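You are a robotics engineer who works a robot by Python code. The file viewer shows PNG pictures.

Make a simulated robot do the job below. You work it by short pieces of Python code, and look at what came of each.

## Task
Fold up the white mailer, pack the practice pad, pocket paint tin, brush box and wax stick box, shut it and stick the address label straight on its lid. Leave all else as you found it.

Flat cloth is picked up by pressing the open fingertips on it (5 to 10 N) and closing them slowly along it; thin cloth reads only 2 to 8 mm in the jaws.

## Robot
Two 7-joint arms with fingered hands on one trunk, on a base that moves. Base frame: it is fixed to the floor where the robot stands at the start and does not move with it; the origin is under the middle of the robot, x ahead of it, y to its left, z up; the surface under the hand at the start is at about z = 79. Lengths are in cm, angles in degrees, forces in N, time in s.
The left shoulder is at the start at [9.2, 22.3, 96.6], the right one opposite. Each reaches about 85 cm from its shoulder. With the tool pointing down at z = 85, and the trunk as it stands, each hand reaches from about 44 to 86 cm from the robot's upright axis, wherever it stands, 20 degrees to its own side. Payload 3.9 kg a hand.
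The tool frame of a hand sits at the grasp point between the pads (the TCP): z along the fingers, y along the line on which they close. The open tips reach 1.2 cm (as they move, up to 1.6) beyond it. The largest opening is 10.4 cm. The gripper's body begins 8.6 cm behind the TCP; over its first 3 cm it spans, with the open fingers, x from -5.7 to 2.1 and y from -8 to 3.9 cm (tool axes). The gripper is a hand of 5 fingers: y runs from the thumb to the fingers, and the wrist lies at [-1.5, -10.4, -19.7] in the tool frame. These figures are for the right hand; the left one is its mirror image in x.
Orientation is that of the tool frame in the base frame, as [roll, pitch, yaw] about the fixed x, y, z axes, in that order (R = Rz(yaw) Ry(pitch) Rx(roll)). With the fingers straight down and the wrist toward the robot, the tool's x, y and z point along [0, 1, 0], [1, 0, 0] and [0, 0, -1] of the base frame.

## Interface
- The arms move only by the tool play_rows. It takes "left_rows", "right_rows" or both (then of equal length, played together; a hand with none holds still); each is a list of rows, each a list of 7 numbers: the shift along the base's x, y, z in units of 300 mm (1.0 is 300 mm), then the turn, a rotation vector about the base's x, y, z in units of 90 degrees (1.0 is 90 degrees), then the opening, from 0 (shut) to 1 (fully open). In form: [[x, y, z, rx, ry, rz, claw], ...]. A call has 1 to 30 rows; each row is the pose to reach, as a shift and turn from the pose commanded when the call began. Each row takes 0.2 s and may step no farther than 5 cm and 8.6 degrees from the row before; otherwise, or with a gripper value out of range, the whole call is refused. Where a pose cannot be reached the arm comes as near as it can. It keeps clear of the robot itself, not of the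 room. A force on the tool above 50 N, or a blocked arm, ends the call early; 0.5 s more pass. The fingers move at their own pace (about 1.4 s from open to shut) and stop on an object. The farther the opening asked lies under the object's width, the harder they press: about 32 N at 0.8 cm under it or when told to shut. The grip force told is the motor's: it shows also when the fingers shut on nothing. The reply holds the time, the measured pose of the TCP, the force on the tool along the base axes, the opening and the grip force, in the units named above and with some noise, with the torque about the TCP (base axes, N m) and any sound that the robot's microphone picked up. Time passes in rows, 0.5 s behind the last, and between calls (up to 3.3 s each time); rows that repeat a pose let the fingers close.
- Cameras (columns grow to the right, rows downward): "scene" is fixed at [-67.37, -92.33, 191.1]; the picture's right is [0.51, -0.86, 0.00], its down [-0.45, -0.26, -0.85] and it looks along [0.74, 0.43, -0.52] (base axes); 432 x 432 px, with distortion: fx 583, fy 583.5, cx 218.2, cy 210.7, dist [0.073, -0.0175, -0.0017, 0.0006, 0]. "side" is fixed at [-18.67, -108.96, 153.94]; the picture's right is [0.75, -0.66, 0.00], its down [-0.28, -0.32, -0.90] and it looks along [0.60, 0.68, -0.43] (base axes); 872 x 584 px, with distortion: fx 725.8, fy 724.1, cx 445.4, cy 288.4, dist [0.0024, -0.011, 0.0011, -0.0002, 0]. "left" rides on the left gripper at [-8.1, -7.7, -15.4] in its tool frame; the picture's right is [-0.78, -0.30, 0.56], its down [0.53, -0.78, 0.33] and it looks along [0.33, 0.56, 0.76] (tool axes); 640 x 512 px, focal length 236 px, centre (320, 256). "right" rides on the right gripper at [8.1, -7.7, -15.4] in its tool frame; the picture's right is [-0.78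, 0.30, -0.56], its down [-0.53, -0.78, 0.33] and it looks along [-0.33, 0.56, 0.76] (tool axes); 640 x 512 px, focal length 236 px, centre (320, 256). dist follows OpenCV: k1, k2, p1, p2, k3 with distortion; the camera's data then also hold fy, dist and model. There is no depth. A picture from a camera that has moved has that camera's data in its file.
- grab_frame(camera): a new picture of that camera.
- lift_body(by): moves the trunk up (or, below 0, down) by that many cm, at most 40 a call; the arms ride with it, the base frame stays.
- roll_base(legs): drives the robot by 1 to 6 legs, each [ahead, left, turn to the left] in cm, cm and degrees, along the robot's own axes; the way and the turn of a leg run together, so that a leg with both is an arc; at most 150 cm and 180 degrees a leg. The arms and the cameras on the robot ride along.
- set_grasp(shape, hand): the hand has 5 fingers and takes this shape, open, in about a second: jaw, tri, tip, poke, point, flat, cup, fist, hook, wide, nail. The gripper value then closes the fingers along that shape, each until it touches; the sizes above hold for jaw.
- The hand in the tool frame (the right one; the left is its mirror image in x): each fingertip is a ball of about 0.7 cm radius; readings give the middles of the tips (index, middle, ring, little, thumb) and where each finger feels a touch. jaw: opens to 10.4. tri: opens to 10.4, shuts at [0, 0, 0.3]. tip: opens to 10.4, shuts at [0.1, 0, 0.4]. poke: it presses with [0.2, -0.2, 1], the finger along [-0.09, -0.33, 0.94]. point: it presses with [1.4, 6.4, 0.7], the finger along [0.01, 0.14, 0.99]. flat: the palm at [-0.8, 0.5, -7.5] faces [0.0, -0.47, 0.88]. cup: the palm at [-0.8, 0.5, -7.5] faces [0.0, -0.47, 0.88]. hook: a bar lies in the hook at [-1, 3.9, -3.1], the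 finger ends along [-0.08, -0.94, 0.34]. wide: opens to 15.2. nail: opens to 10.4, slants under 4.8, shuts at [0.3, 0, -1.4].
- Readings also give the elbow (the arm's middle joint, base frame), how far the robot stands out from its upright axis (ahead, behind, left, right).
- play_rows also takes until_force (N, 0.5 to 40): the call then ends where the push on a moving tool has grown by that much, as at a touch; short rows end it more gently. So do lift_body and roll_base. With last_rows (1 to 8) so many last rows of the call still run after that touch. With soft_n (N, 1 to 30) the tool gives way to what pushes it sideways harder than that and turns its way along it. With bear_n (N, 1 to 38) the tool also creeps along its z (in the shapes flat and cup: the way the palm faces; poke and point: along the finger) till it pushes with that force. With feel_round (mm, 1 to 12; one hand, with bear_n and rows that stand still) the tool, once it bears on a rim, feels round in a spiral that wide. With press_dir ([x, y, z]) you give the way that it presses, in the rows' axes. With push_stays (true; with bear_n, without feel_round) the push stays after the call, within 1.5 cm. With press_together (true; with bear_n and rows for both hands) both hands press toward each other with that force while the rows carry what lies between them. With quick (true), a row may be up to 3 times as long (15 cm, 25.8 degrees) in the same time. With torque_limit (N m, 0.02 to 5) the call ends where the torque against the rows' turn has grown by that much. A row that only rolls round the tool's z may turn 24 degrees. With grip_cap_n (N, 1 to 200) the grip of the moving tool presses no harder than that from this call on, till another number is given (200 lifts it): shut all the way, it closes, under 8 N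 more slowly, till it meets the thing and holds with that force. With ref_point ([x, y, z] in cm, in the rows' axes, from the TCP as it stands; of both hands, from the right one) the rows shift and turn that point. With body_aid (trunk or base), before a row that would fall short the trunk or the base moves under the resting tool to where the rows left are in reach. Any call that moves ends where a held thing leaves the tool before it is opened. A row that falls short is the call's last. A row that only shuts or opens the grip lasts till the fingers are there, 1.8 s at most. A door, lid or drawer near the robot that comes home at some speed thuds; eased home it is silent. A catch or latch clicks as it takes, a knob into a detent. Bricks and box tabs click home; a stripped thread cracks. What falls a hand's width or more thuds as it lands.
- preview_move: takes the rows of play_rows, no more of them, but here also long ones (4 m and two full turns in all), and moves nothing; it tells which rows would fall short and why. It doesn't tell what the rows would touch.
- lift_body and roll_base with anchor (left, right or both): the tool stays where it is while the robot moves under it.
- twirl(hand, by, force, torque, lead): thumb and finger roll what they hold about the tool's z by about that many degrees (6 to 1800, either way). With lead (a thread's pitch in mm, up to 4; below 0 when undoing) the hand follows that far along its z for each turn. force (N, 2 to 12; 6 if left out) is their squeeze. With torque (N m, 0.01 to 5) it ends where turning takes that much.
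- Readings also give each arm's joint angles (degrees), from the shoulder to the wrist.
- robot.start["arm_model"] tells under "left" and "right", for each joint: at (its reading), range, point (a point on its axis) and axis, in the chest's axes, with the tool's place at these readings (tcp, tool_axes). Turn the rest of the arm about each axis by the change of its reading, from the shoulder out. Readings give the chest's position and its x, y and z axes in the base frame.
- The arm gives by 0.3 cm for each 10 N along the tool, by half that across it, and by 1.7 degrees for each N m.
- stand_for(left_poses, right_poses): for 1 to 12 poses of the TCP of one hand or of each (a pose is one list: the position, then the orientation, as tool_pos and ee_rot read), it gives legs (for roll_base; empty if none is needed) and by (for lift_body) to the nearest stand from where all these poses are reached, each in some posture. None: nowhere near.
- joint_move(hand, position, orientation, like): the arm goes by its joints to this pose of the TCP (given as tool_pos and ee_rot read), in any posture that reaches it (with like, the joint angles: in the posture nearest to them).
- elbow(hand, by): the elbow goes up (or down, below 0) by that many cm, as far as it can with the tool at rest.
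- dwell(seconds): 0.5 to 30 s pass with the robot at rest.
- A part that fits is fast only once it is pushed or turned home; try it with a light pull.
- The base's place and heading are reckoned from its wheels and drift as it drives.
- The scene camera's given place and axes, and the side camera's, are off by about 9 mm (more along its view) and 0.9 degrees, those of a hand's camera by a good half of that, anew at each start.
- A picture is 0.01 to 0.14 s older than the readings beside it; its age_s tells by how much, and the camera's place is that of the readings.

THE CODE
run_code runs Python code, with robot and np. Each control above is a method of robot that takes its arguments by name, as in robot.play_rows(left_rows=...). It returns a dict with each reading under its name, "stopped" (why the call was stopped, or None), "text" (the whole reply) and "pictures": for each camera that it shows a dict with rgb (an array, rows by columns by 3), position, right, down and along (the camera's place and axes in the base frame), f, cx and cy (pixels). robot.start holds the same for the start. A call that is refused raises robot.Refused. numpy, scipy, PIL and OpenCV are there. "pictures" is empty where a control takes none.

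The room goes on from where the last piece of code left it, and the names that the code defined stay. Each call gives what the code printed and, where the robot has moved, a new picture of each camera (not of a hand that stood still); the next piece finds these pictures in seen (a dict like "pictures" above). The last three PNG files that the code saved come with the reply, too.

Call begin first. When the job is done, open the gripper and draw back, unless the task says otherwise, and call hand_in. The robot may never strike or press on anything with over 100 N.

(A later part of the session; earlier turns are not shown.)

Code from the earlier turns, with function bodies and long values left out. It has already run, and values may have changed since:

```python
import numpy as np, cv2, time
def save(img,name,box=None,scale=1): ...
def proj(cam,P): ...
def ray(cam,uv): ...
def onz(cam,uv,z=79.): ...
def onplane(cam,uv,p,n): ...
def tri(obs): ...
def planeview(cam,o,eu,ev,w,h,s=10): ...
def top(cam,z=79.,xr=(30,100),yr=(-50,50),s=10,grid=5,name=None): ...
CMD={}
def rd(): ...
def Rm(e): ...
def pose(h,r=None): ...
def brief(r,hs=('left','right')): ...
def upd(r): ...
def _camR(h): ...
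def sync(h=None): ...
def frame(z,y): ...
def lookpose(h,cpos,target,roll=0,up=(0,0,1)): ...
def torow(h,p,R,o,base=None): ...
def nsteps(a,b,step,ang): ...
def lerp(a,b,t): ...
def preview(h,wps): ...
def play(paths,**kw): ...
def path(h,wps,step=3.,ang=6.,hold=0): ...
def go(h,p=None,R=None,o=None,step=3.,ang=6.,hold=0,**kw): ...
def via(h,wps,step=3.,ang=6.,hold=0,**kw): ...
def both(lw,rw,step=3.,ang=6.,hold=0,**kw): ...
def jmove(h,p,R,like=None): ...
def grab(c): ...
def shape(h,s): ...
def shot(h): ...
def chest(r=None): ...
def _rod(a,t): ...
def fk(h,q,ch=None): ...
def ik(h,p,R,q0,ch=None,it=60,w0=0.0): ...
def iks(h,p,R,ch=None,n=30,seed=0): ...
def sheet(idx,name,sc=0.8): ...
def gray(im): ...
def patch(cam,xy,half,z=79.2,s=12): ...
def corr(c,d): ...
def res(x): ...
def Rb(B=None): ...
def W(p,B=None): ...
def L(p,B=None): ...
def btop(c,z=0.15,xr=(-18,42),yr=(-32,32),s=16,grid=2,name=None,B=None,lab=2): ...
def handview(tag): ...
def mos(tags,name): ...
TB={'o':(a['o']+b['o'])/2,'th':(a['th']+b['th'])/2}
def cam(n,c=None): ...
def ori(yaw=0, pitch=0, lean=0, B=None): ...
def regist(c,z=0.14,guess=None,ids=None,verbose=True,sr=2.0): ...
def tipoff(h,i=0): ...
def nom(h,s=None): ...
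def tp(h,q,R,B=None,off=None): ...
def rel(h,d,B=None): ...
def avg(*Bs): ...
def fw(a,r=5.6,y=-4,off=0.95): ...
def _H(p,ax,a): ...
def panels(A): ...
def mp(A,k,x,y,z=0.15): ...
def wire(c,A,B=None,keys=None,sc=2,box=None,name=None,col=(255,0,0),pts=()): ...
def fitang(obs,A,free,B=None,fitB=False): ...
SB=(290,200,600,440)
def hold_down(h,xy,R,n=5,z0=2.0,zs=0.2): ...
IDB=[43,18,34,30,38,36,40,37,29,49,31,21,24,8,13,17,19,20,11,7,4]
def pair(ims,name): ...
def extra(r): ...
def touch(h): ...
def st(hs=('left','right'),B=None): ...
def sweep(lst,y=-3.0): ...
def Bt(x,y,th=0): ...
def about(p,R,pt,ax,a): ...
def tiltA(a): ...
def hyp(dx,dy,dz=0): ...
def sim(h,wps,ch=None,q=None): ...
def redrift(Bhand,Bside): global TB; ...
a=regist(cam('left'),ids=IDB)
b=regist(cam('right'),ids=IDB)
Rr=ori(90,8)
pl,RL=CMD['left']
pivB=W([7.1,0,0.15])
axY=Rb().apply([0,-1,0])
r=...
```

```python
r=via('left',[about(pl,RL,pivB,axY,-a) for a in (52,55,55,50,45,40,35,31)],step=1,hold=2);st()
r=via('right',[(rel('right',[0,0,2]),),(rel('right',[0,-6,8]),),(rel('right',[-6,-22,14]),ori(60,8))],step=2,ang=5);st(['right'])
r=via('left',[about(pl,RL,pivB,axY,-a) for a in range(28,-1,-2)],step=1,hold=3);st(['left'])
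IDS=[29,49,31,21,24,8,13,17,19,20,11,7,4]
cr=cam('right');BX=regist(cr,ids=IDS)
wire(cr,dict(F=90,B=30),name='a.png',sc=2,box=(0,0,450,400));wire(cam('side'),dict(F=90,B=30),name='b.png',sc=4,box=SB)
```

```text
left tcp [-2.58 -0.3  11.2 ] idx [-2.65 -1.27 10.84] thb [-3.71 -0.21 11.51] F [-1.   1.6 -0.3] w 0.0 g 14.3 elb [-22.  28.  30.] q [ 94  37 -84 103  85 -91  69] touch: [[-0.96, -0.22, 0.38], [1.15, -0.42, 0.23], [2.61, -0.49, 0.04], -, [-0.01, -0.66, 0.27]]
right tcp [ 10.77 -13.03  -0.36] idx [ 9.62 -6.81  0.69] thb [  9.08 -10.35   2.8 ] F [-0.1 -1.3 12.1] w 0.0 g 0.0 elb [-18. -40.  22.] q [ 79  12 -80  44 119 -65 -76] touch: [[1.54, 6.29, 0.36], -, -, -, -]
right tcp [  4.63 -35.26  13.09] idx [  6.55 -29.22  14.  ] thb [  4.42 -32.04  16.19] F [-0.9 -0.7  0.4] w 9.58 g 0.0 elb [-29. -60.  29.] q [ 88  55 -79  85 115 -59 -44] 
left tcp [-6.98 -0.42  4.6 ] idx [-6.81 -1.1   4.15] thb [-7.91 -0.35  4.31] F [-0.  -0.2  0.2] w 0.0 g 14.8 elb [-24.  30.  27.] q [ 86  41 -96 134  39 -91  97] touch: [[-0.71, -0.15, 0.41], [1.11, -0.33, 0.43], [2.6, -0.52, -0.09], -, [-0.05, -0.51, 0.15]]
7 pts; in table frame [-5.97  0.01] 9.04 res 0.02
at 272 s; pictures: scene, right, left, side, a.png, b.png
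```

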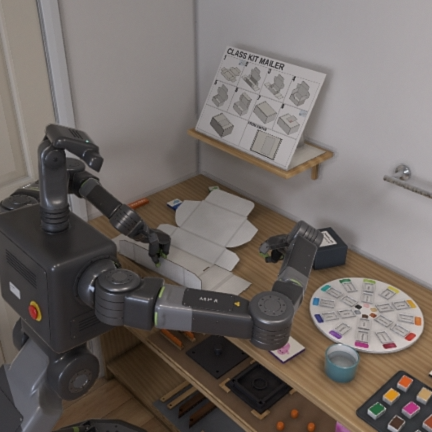

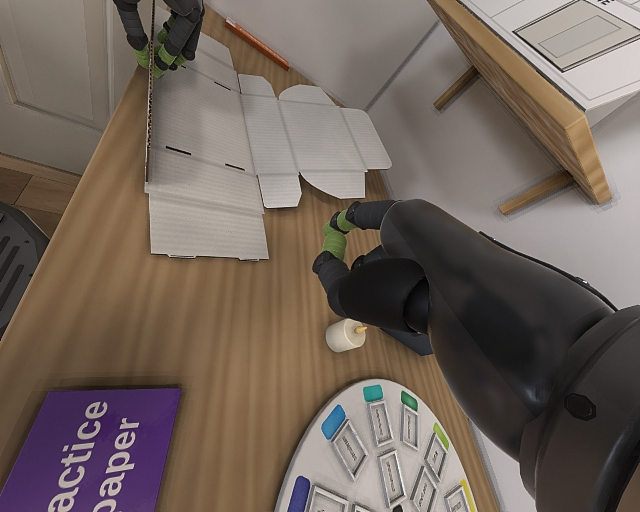

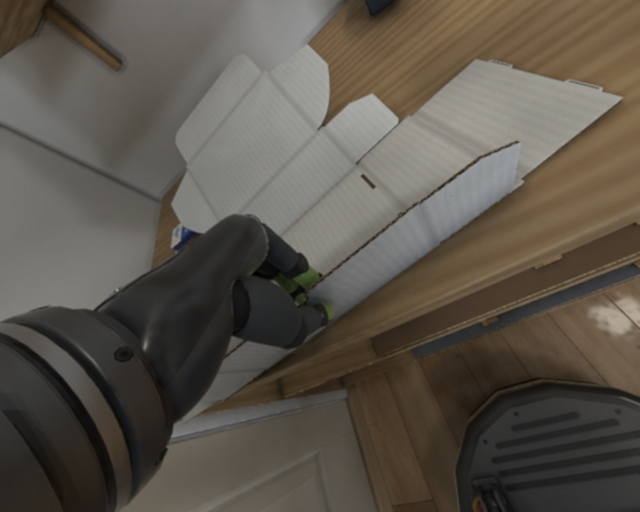

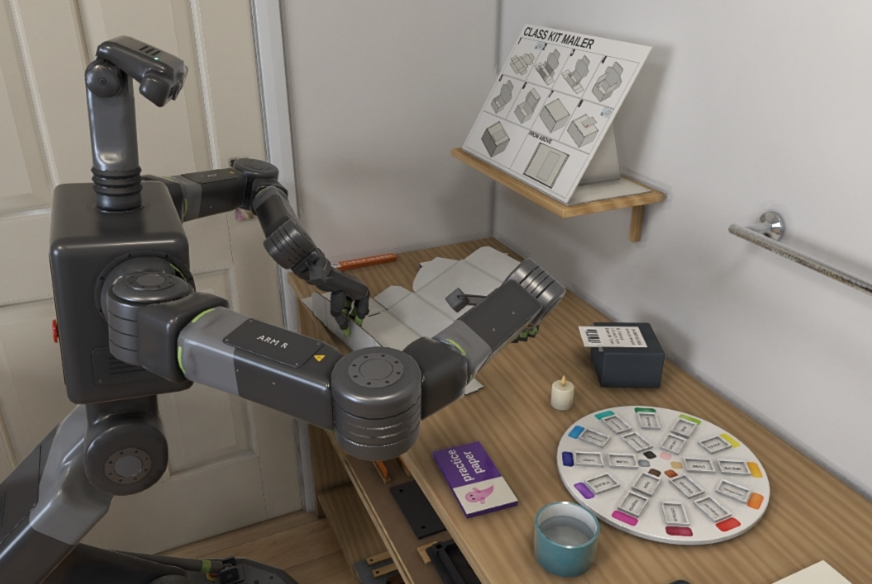

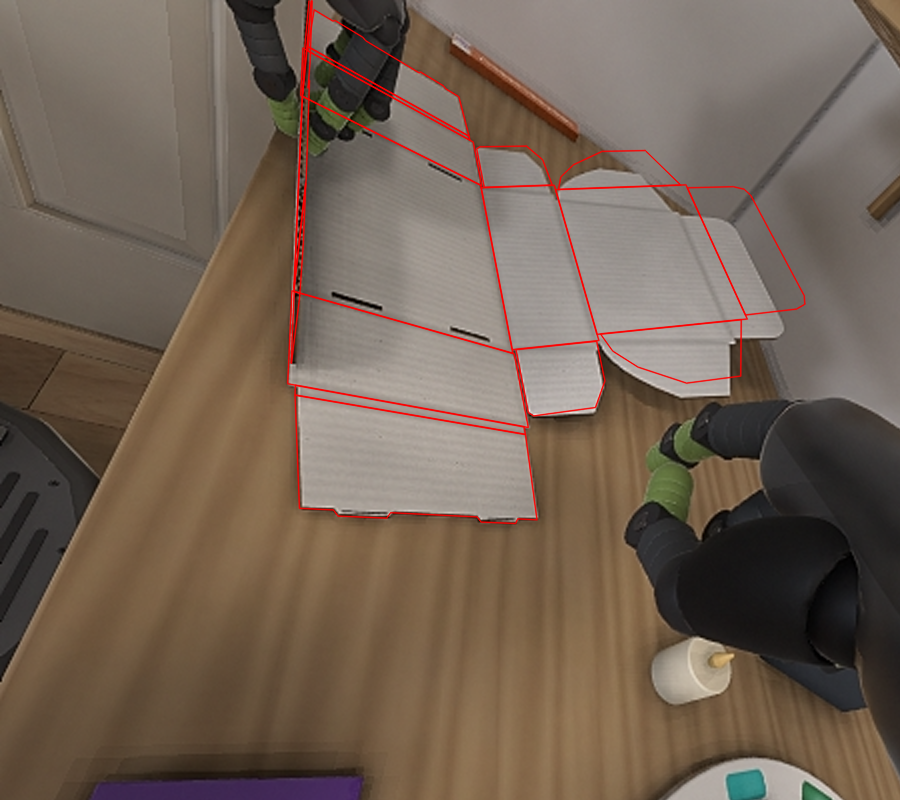

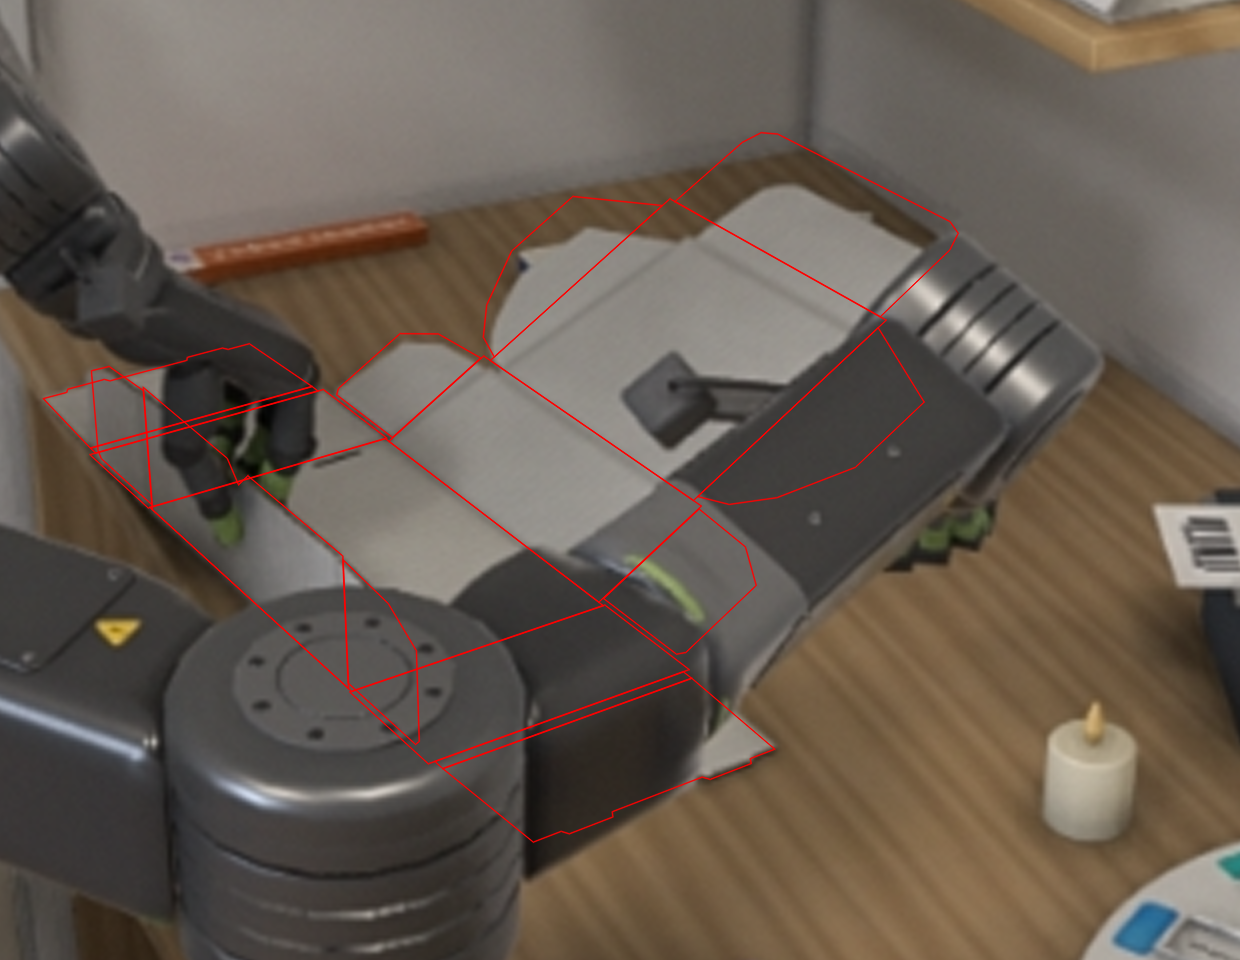

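```python
r=upd(robot.elbow(hand='left',by=-13));extra(r);st(['left'])
p,R=CMD['left']
r=via('left',[(p+[0,0,0.3],R),(p+[0,0,0.3]+Rb(TB).apply([0.8,1.5,0]),ori(-9,0,B=TB))],step=0.3,ang=1.2,hold=2);st(['left'])
G={'o':W([-5,0,0],TB),'th':TB['th']+3}
BX=regist(cam('right'),ids=IDS,guess=G,sr=3)
```

```text
left tcp [-6.95 -0.33  4.65] idx [-6.84 -1.42  4.26] thb [-8.04 -0.38  4.47] F [1.1 1.  0.3] w 0.0 g 15.3 elb [-28.  28.  14.] q [  55   37  -63  134   27 -105   75] touch: [[-1.23, -0.18, 0.36], [1.01, -0.46, 0.31], [2.67, -0.62, -0.12], -, [-0.23, -0.61, 0.24]]
left tcp [-6.    0.98  4.96] idx [-5.79  0.42  4.47] thb [-6.94  1.13  4.68] F [0.4 0.1 0.3] w 0.0 g 14.9 elb [-30.  31.  16.] q [ 55  44 -61 134  33 -93  64] touch: [[-0.6, 0.06, 0.48], [1.05, -0.36, 0.24], -, -, [-0.04, -0.36, 0.24]]
8 pts; in table frame [-4.99  0.98] 3.56 res 0.09
at 277 s; pictures: scene, left, side
```

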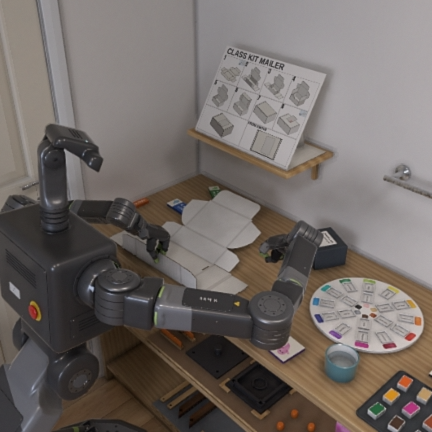

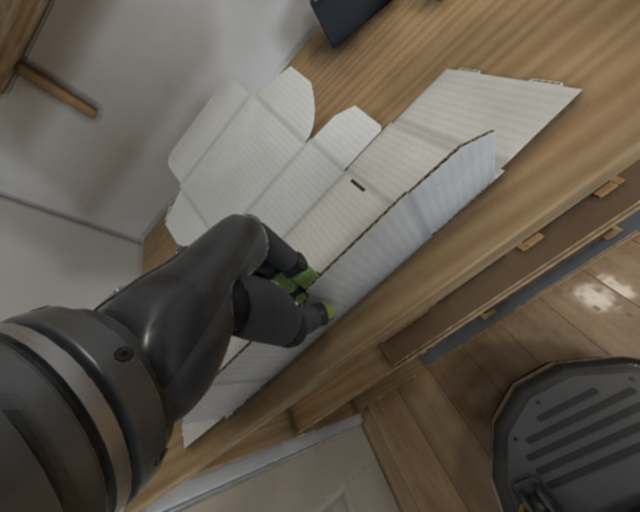

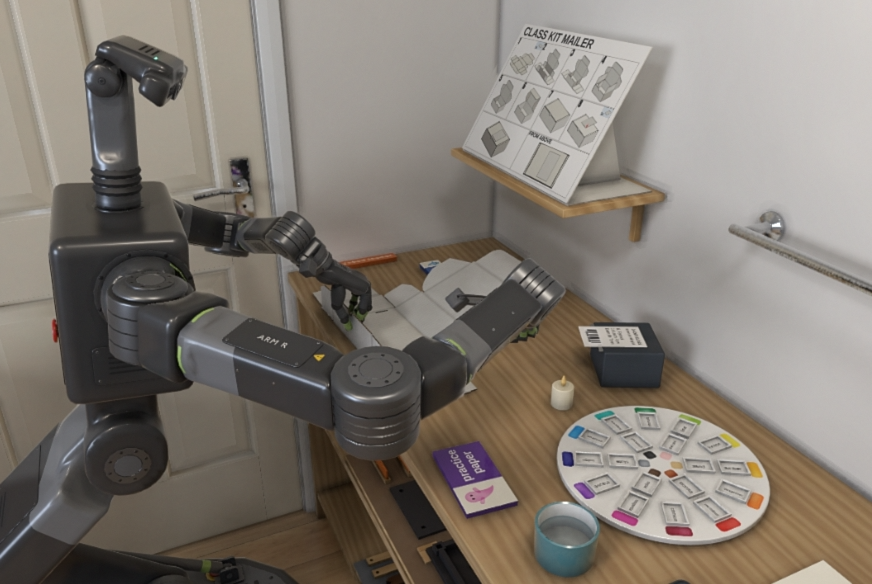

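```python
def clear():
    t,T,P,A=fk('left',rd()['left_joint angles']);P=L(P,TB)
    pts=np.vstack([P[1]+(P[3]-P[1])*s for s in np.linspace(0,1,15)]+[P[3]+(P[5]-P[3])*s for s in np.linspace(0,1,15)])
    H=np.array([[-23.5+(-11)*s,38.3,23] for s in np.linspace(0,1,8)])
    print('left arm axis to handle',np.linalg.norm(pts[:,None]-H[None],axis=2).min().round(1),'to door',(44.5-pts[:,1].max()).round(1))
r=go('left',o=0.5,hold=5)
r=via('left',[(rel('left',[0,-1,6]),),(W([-2,-4,12.5]),ori(0,0))],step=2);clear()
r=go('left',o=1,hold=4)
shape('left','point');print(rd()['left_fingertips'])
cr=cam('right');BX=regist(cr,ids=IDS)
Rl=ori(0,0)
r=via('left',[tp('left',[3.2,-4,9],Rl)],step=2)
hold_down('left',[3.2,-4],Rl,11,z0=2.5);clear()
cr=cam('right');BX=regist(cr,ids=IDS)
wire(cr,dict(F=90,B=24),name='a.png',sc=2.5,box=(50,0,450,300))
```

```text
left arm axis to handle 13.3 to door 19.2
[[-1.27, 6.09, 0.17], [0.89, -0.68, -5.47], [2.42, -1.11, -5.83], [3.72, -1.13, -6.17], [-1.8, 3.31, -2.75]]
regist failed 1
left tcp [-2.7  -2.68  0.6 ] idx [ 3.61 -4.09  0.73] thb [ 0.23 -4.47  3.3 ] F [-2.2  0.9 10.5] w 0.0 g 0.2 elb [-27.  28.  15.] q [ 58  37 -70 122  24 -92  76] touch: [[-1.42, 6.53, 0.56], -, -, -, -]
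left arm axis to handle 13.0 to door 16.6
5 pts; in table frame [-3.96 -0.41] 7.28 res 0.03
at 296 s; pictures: scene, left, side, a.png
```

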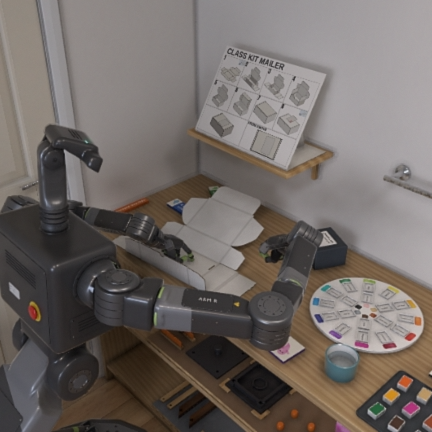

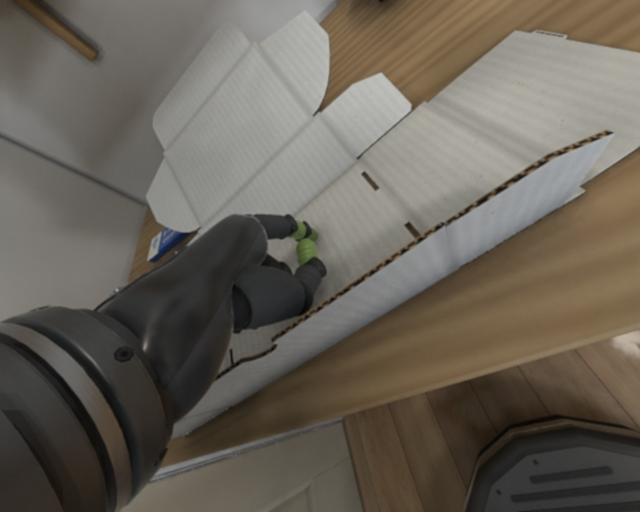

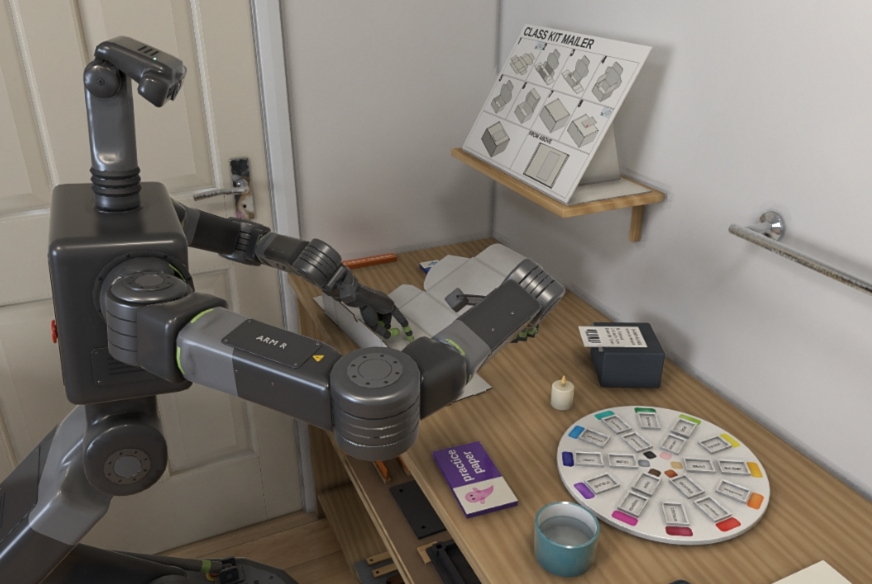

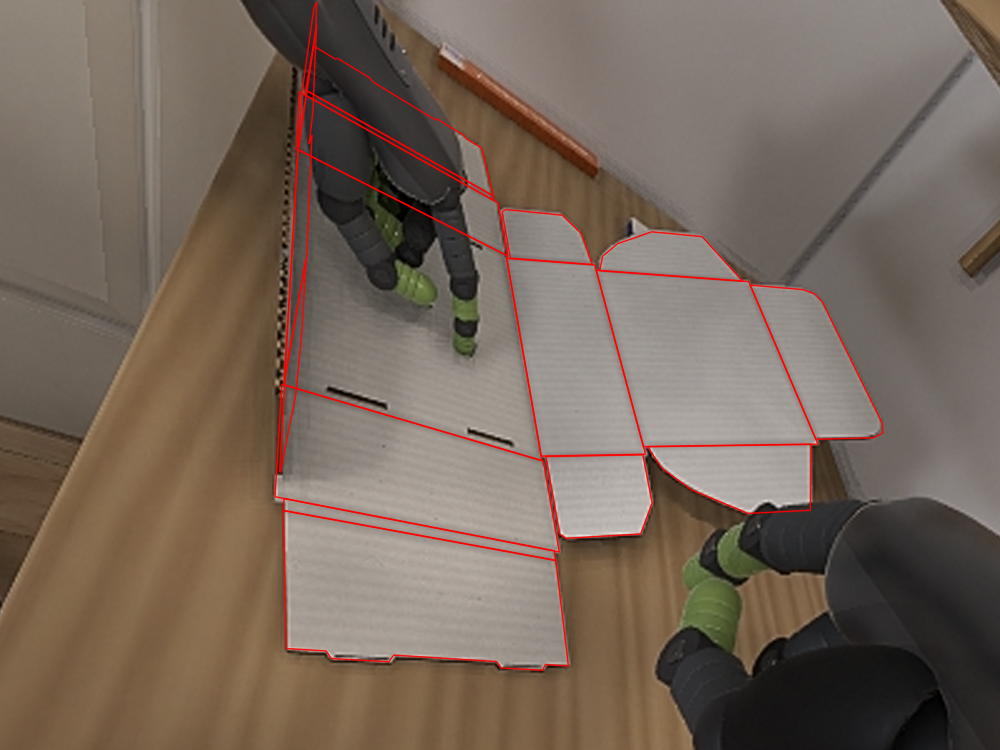

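```python
st(['left'])
def bw(a,r_=16,y=-13.3):
    a=np.radians(a);return [7.1+r_*np.cos(a),y,0.15+r_*np.sin(a)]
def bpose(a,y=-13.3,r_=16):
    yaw=np.interp(a,[14,35,60,85,120],[45,58,75,88,88]);pit=np.interp(a,[14,30,120],[33,40,42])
    return tp('right',bw(a,r_,y),ori(yaw,pit),off=tipoff('right'))
wp=[tp('right',[14,-24,12],ori(45,20)),tp('right',[19,-20,5],ori(45,33)),bpose(14)]+[bpose(a) for a in (25,35,50,65,80,95,110,125)]
preview('right',wp);sim('right',wp)
CANDLE=W([15,-34.5,3.5],TB)
def handpts(h,p,R):
    P=np.array([[1.4,6.5,0],[-4,3,-3],[-4,0,-3],[-4.5,-1,-6],[-4.5,3,-8],[-4,-5,-9],[2,-4.5,-9],[-1.5,-10.4,-19.7],[8.1,-7.7,-15.4],[-1.5,-7,-14]],float)
    if h=='left':P[:,0]*=-1
    return p+R.apply(P)
print([np.linalg.norm(handpts('right',p,R)-CANDLE,axis=1).min().round(1) for p,R in wp])
```

```text
left tcp [-3.71 -0.98  0.6 ] idx [ 2.49 -2.8   0.73] thb [-0.9  -2.96  3.3 ] F [-2.2  1.  10.5] w 0.0 g 0.2 elb [-27.  28.  15.] q [ 58  37 -70 122  24 -92  76] touch: [[-1.42, 6.53, 0.56], -, -, -, -]
every row is in reach
right fingertips at the last pose, as now bent (base frame): [[55.8, -17.4, 92.3], [56.4, -26.7, 91.9], [57.7, -27.6, 92.1], [58.8, -28.1, 92.4], [54.6, -21.4, 92.2]]
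  right [ 82.  45. -80.  78. 109. -37. -35.] err 0.01 elb [-25. -57.  26.] wr [  1. -42.  25.]
  right [ 64.  29. -63.  57. 123. -31. -69.] err 0.01 elb [-24. -49.  17.] wr [  4. -39.  12.]
  right [ 67.  16. -63.  44. 123. -30. -71.] err 0.02 elb [-21. -42.  17.] wr [  7. -32.  11.]
  right [ 67.  14. -56.  38. 128. -42. -83.] err 0.01 elb [-20. -41.  17.] wr [  9. -34.  12.]
  right [ 70.  13. -53.  33. 130. -51. -88.] err 0.01 elb [-20. -41.  18.] wr [ 10. -35.  14.]
  right [ 75.  12. -53.  25. 132. -66. -91.] err 0.01 elb [-18. -40.  21.] wr [ 11. -37.  17.]
  right [ 78.  11. -54.  22. 132. -77. -93.] err 0.02 elb [-18. -39.  23.] wr [ 12. -38.  19.]
  right [ 77.  14. -54.  29. 133. -83. -91.] err 0.03 elb [-18. -41.  22.] wr [ 12. -38.  20.]
  right [ 71.  23. -54.  49. 134. -78. -85.] err 0.01 elb [-21. -46.  19.] wr [  9. -38.  20.]
  right [ 65.  30. -53.  65. 134. -72. -81.] err 0.01 elb [-24. -50.  17.] wr [  5. -39.  19.]
  right [ 59.  35. -53.  75. 134. -68. -81.] err 0.0 elb [-26. -52.  16.] wr [  1. -39.  17.]
[np.float64(9.7), np.float64(3.9), np.float64(9.4), np.float64(9.2), np.float64(9.7), np.float64(11.6), np.float64(13.2), np.float64(14.3), np.float64(15.0), np.float64(15.9), np.float64(16.9)]
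at 296 s; pictures: scene, side
```

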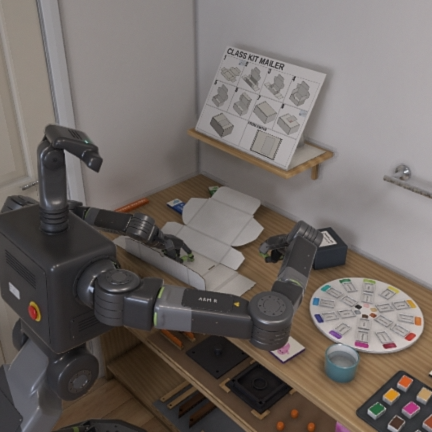

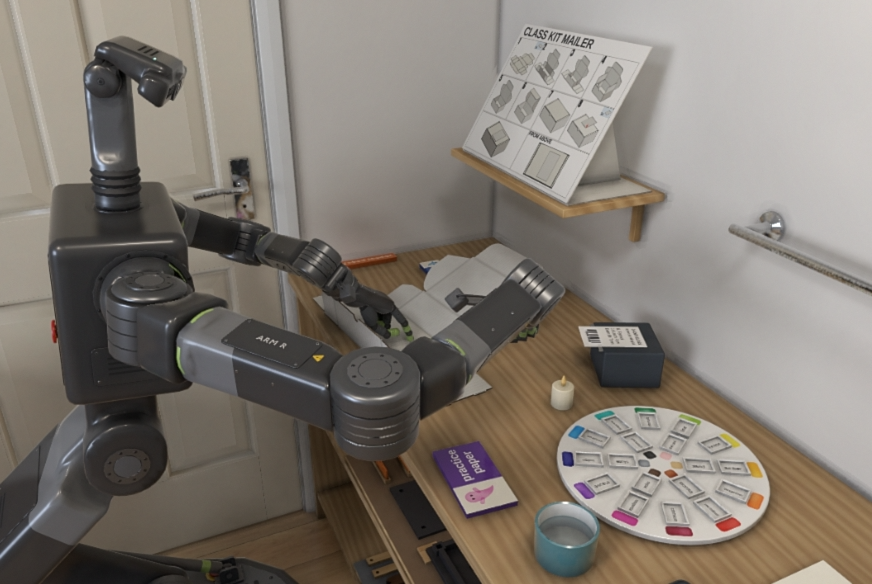

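```python
wp=[tp('right',[21,-17.8,13],ori(36,25)),tp('right',[21.5,-17.6,4.4],ori(36,33)),bpose(14)]
print([np.linalg.norm(handpts('right',p,R)-CANDLE,axis=1).min().round(1) for p,R,o in path('right',wp,2,5)])
r=via('right',wp[:2],step=2,ang=5,hold=1);st(['right'])
r=via('right',wp[2:],step=0.8,hold=1);st(['right'])
ca=cam('left')
r=via('right',[bpose(a) for a in range(17,51,3)],step=1,hold=3);st()
cb=cam('left')
pair([wire(ca,dict(F=85,B=24),sc=2,box=(150,0,460,300)),wire(cb,dict(F=85,B=52),sc=2,box=(150,0,460,300))],'a.png')
```

```text
[np.float64(14.2), np.float64(13.4), np.float64(12.7), np.float64(12.3), np.float64(12.0), np.float64(12.0), np.float64(12.2), np.float64(12.6), np.float64(13.3), np.float64(14.0), np.float64(12.1), np.float64(10.3), np.float64(8.7), np.float64(7.3), np.float64(6.3), np.float64(7.1), np.float64(8.2), np.float64(9.4)]
right tcp [ 17.87 -21.81   0.78] idx [ 21.28 -17.62   4.22] thb [ 17.72 -19.71   4.72] F [-0.3  0.2 -0.2] w 9.58 g 0.0 elb [-23. -49.  17.] q [ 66  28 -70  64 106 -16 -44] 
right tcp [ 19.76 -17.92   0.61] idx [ 22.56 -13.23   4.05] thb [ 19.29 -15.86   4.55] F [ 0.5 -1.   0.3] w 0.0 g 0.0 elb [-21. -43.  16.] q [ 65  17 -58  48 114 -31 -66] touch: [[1.89, 5.56, -4.45], -, -, -, -]
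left tcp [-3.48 -0.96  0.57] idx [ 2.7  -2.66  0.76] thb [-0.67 -2.93  3.28] F [0.2 1.9 9.7] w 9.61 g 0.1 elb [-27.  28.  15.] q [ 58  37 -70 122  24 -92  76] touch: [[-1.46, 6.55, 0.57], -, -, -, -]
right tcp [ 16.85 -18.35   8.39] idx [ 17.31 -13.45  12.46] thb [ 15.43 -17.13  12.45] F [ 0.9 -1.2 -0.6] w 9.6 g 0.0 elb [-18. -41.  20.] q [ 72  13 -48  30 126 -66 -88] touch: [[2.06, 6.02, -2.98], -, -, -, -]
at 306 s; pictures: scene, right, left, side, a.png
```

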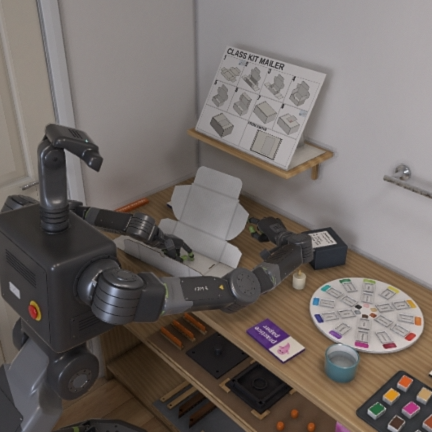

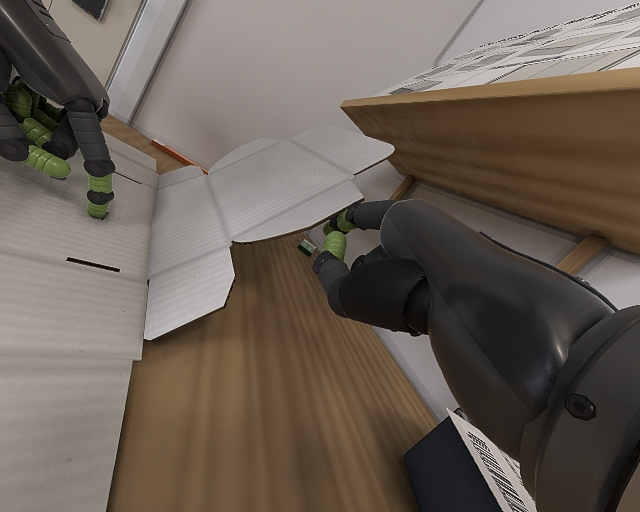

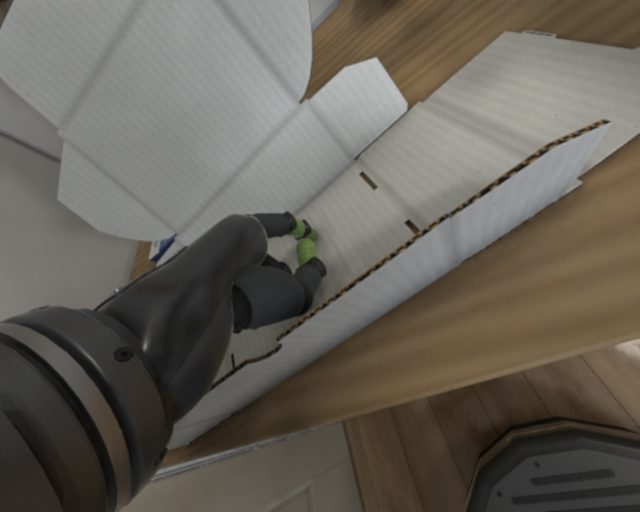

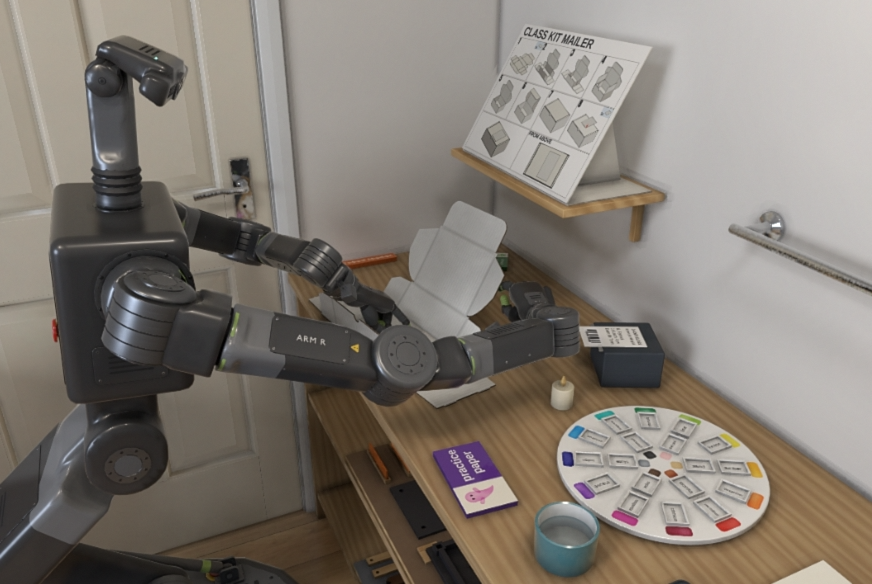

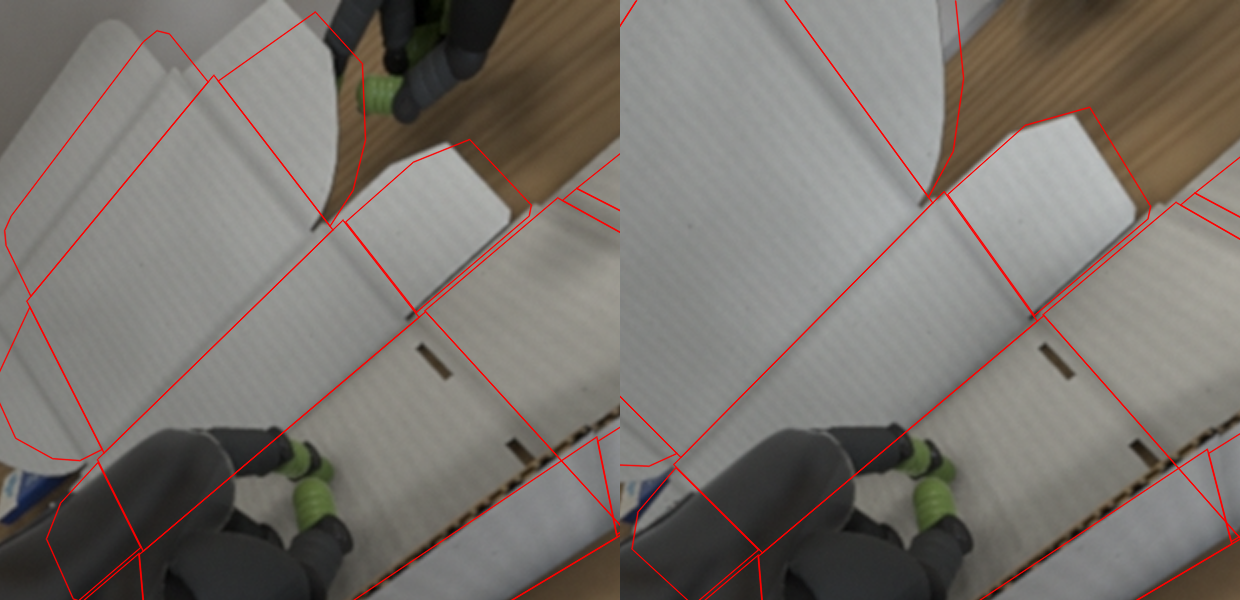

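```python
BX=regist(cam('right'),ids=IDS)
r=via('right',[bpose(a) for a in range(53,84,3)],step=1,hold=3);st()
r=via('right',[bpose(a,y=-12.8) for a in range(86,106,3)],step=1,hold=3);st()
cr=cam('right');BX=regist(cr,ids=IDS)
wire(cr,dict(F=85,B=102,LID=6,DR=8),name='a.png',sc=1.8);wire(cam('side'),dict(F=85,B=102,LID=6,DR=8),name='b.png',sc=4,box=(290,160,600,420))
```

```text
4 pts; in table frame [-3.96 -0.32] 9.7 res 0.05
  >> right hand out of reach, approached as far as the arm can: row 3 (row 3: the arm is stretched; short by 0.4 cm and 2.0 degrees)
left tcp [-3.55 -0.94  0.59] idx [ 2.55 -2.9   0.78] thb [-0.83 -3.03  3.3 ] F [ 0.4  2.3 10.7] w 9.61 g 0.0 elb [-27.  28.  15.] q [ 58  37 -70 122  24 -92  76] touch: [[-1.51, 6.57, 0.48], -, -, -, -]
right tcp [ 15.99 -18.29   8.96] idx [ 16.36 -13.28  13.09] thb [ 14.54 -17.12  13.02] F [ 0.9 -1.6 -0.7] w 0.0 g 0.0 elb [-18. -37.  23.] q [ 79   6 -47  12 126 -75 -95] touch: [[2.0, 5.73, -3.6], -, -, -, -]
left tcp [-3.56 -0.92  0.59] idx [ 2.54 -2.88  0.78] thb [-0.84 -3.01  3.3 ] F [0.8 1.5 9.9] w 0.0 g 0.1 elb [-27.  28.  15.] q [ 58  37 -70 122  24 -92  76] touch: [[-1.55, 6.61, 0.44], -, -, -, -]
right tcp [  4.28 -17.45  11.5 ] idx [  3.06 -12.63  15.71] thb [  2.49 -16.85  15.55] F [ 1.3  0.1 -0. ] w 9.63 g 0.1 elb [-22. -46.  18.] q [ 66  23 -48  55 128 -79 -82] touch: [[1.82, 6.34, 0.19], -, -, -, -]
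4 pts; in table frame [-3.87 -0.21] 9.58 res 0.02
at 310 s; pictures: scene, right, left, side, a.png, b.png
```

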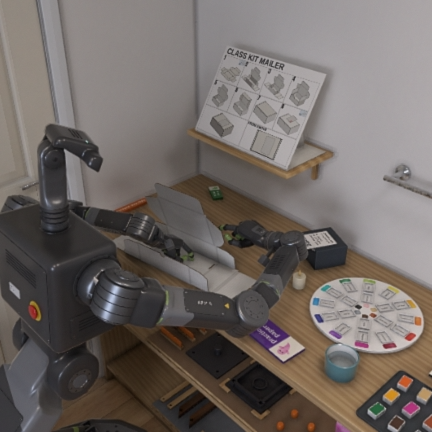

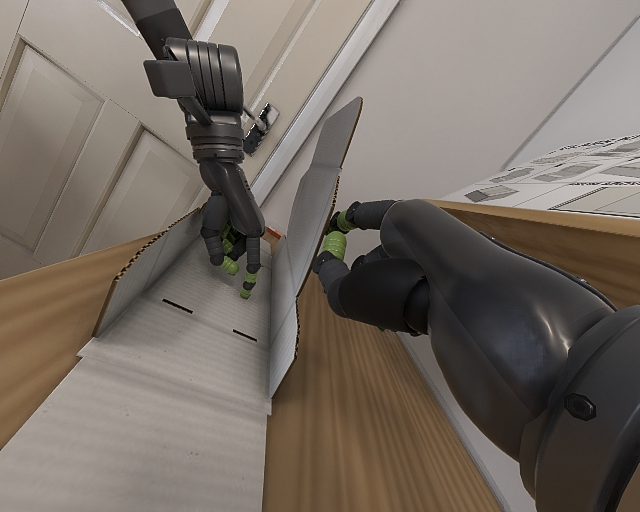

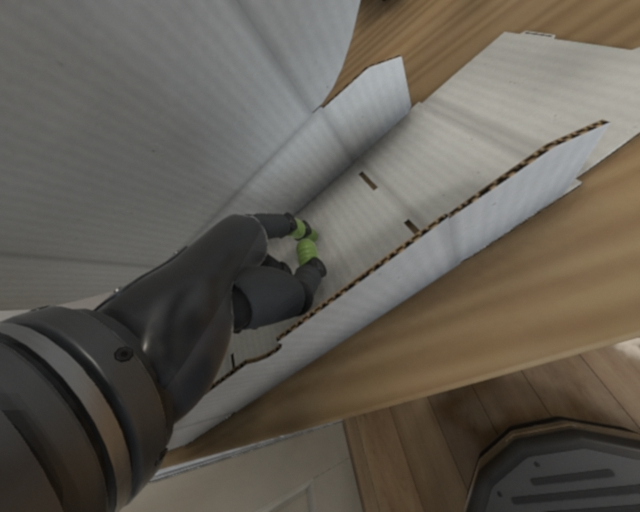

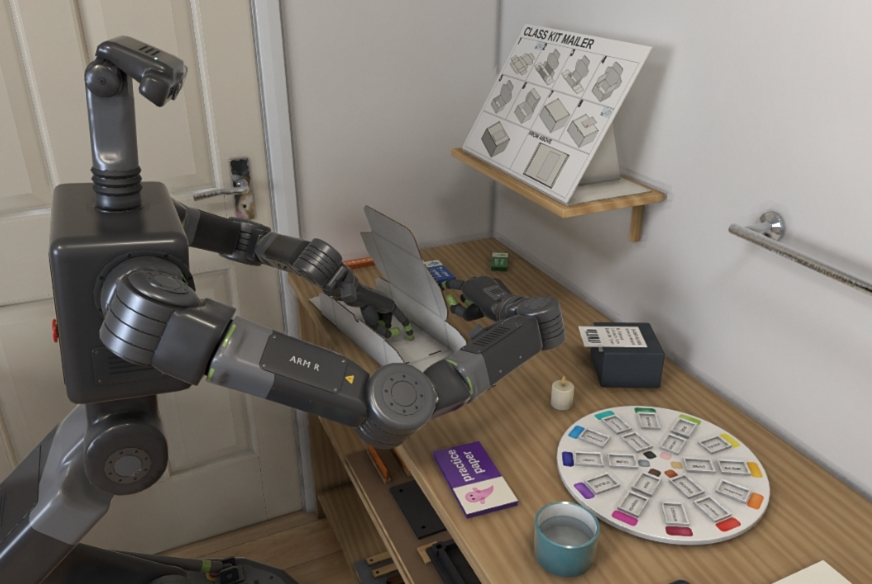

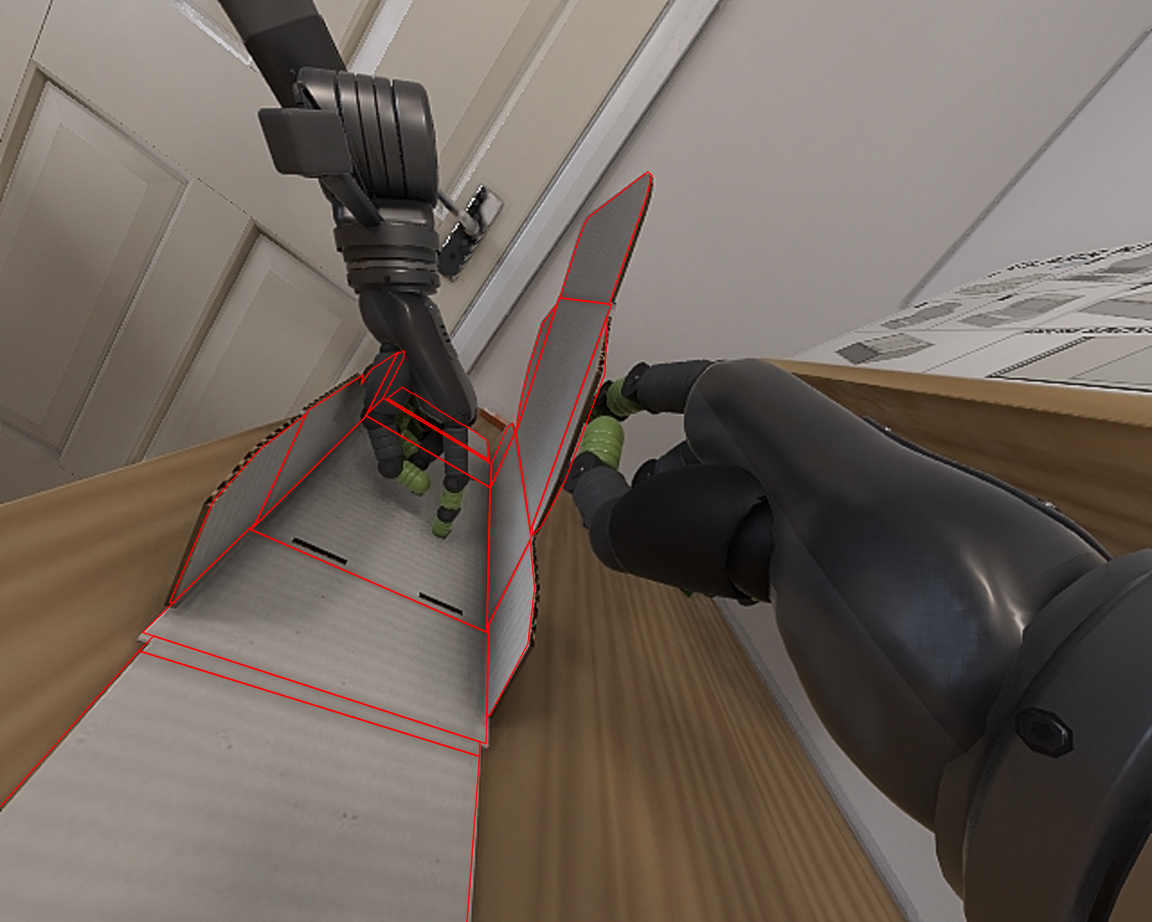

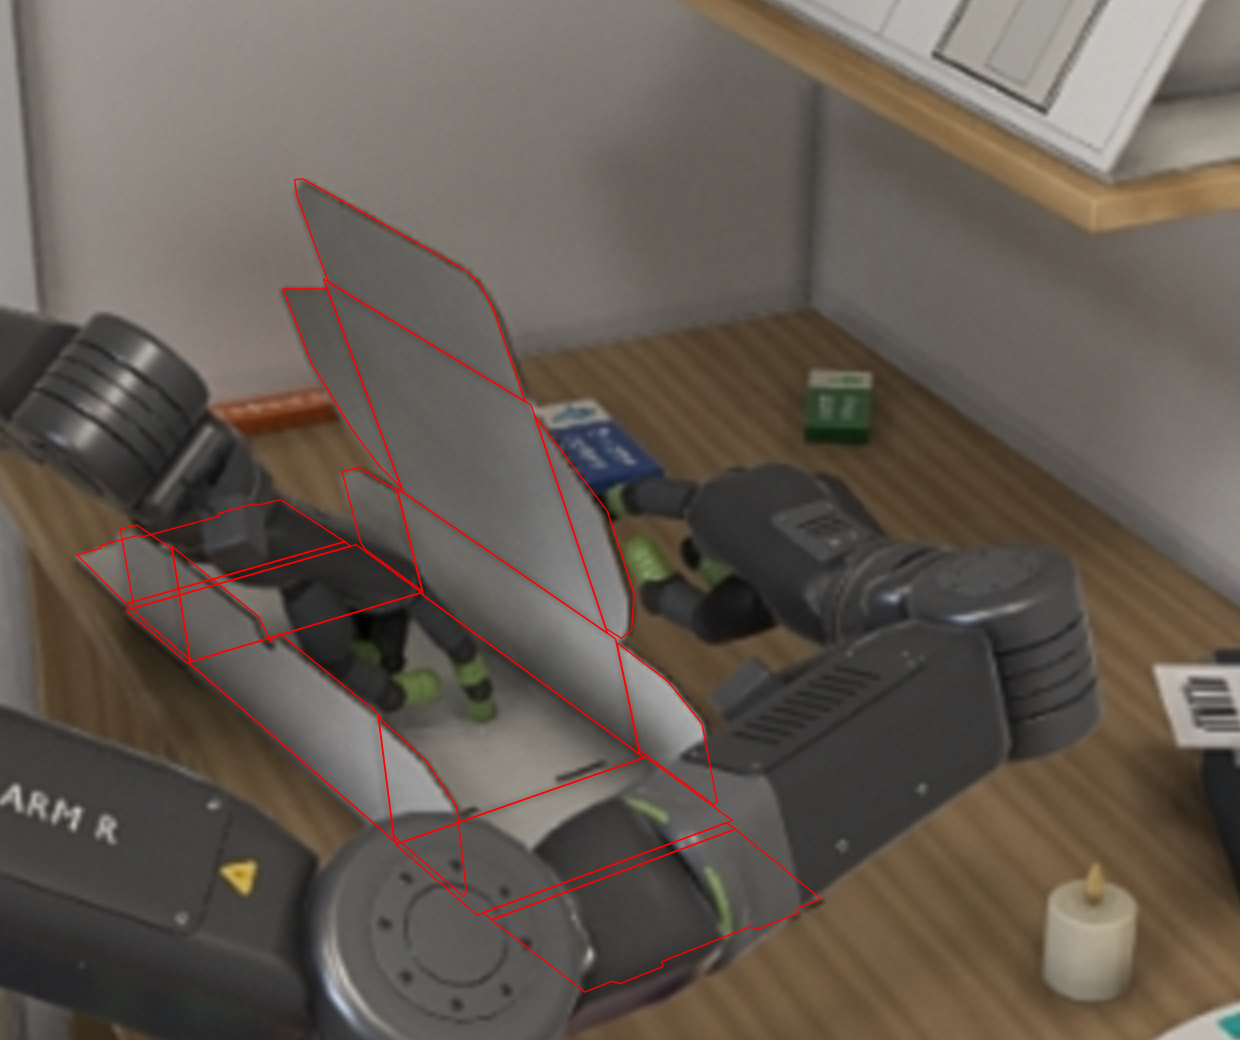

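```python
ims=[]
for a0,a1 in ((107,116),(118,123)):
    r=via('right',[bpose(a,y=-12.5) for a in np.linspace(a0,a1,4)],step=1,hold=3);st()
    cr=cam('right');ims.append(wire(cr,dict(F=85,B=a1-2,LID=6,DR=8),sc=2,box=(70,20,400,420)))
pair(ims,'a.png')
```

```text
left tcp [-3.67 -1.03  0.59] idx [ 2.44 -2.97  0.78] thb [-0.95 -3.11  3.3 ] F [0.7 1.7 9.8] w 0.0 g 0.1 elb [-27.  28.  15.] q [ 58  37 -70 122  24 -92  76] touch: [[-1.58, 6.59, 0.53], -, -, -, -]
right tcp [  1.23 -17.3   10.45] idx [ -0.   -12.5   14.67] thb [ -0.55 -16.71  14.51] F [ 1.2 -0.6  0.1] w 9.63 g 0.1 elb [-24. -49.  16.] q [ 61  28 -47  66 128 -75 -79] touch: [[1.89, 6.2, 0.15], -, -, -, -]
left tcp [-3.66 -1.03  0.6 ] idx [ 2.34 -3.06  0.87] thb [-0.94 -3.11  3.31] F [ 1.2  1.6 10. ] w 0.0 g 0.0 elb [-27.  28.  15.] q [ 58  37 -70 122  24 -92  76] touch: [[-1.52, 6.67, 0.6], -, -, -, -]
right tcp [ -0.54 -17.22   9.48] idx [ -1.79 -12.44  13.72] thb [ -2.35 -16.65  13.53] F [ 1.1 -0.3  0. ] w 0.01 g 0.0 elb [-25. -50.  15.] q [ 58  30 -48  71 129 -73 -80] touch: [[1.91, 6.18, 0.34], -, -, -, -]
at 314 s; pictures: scene, right, side, a.png
```

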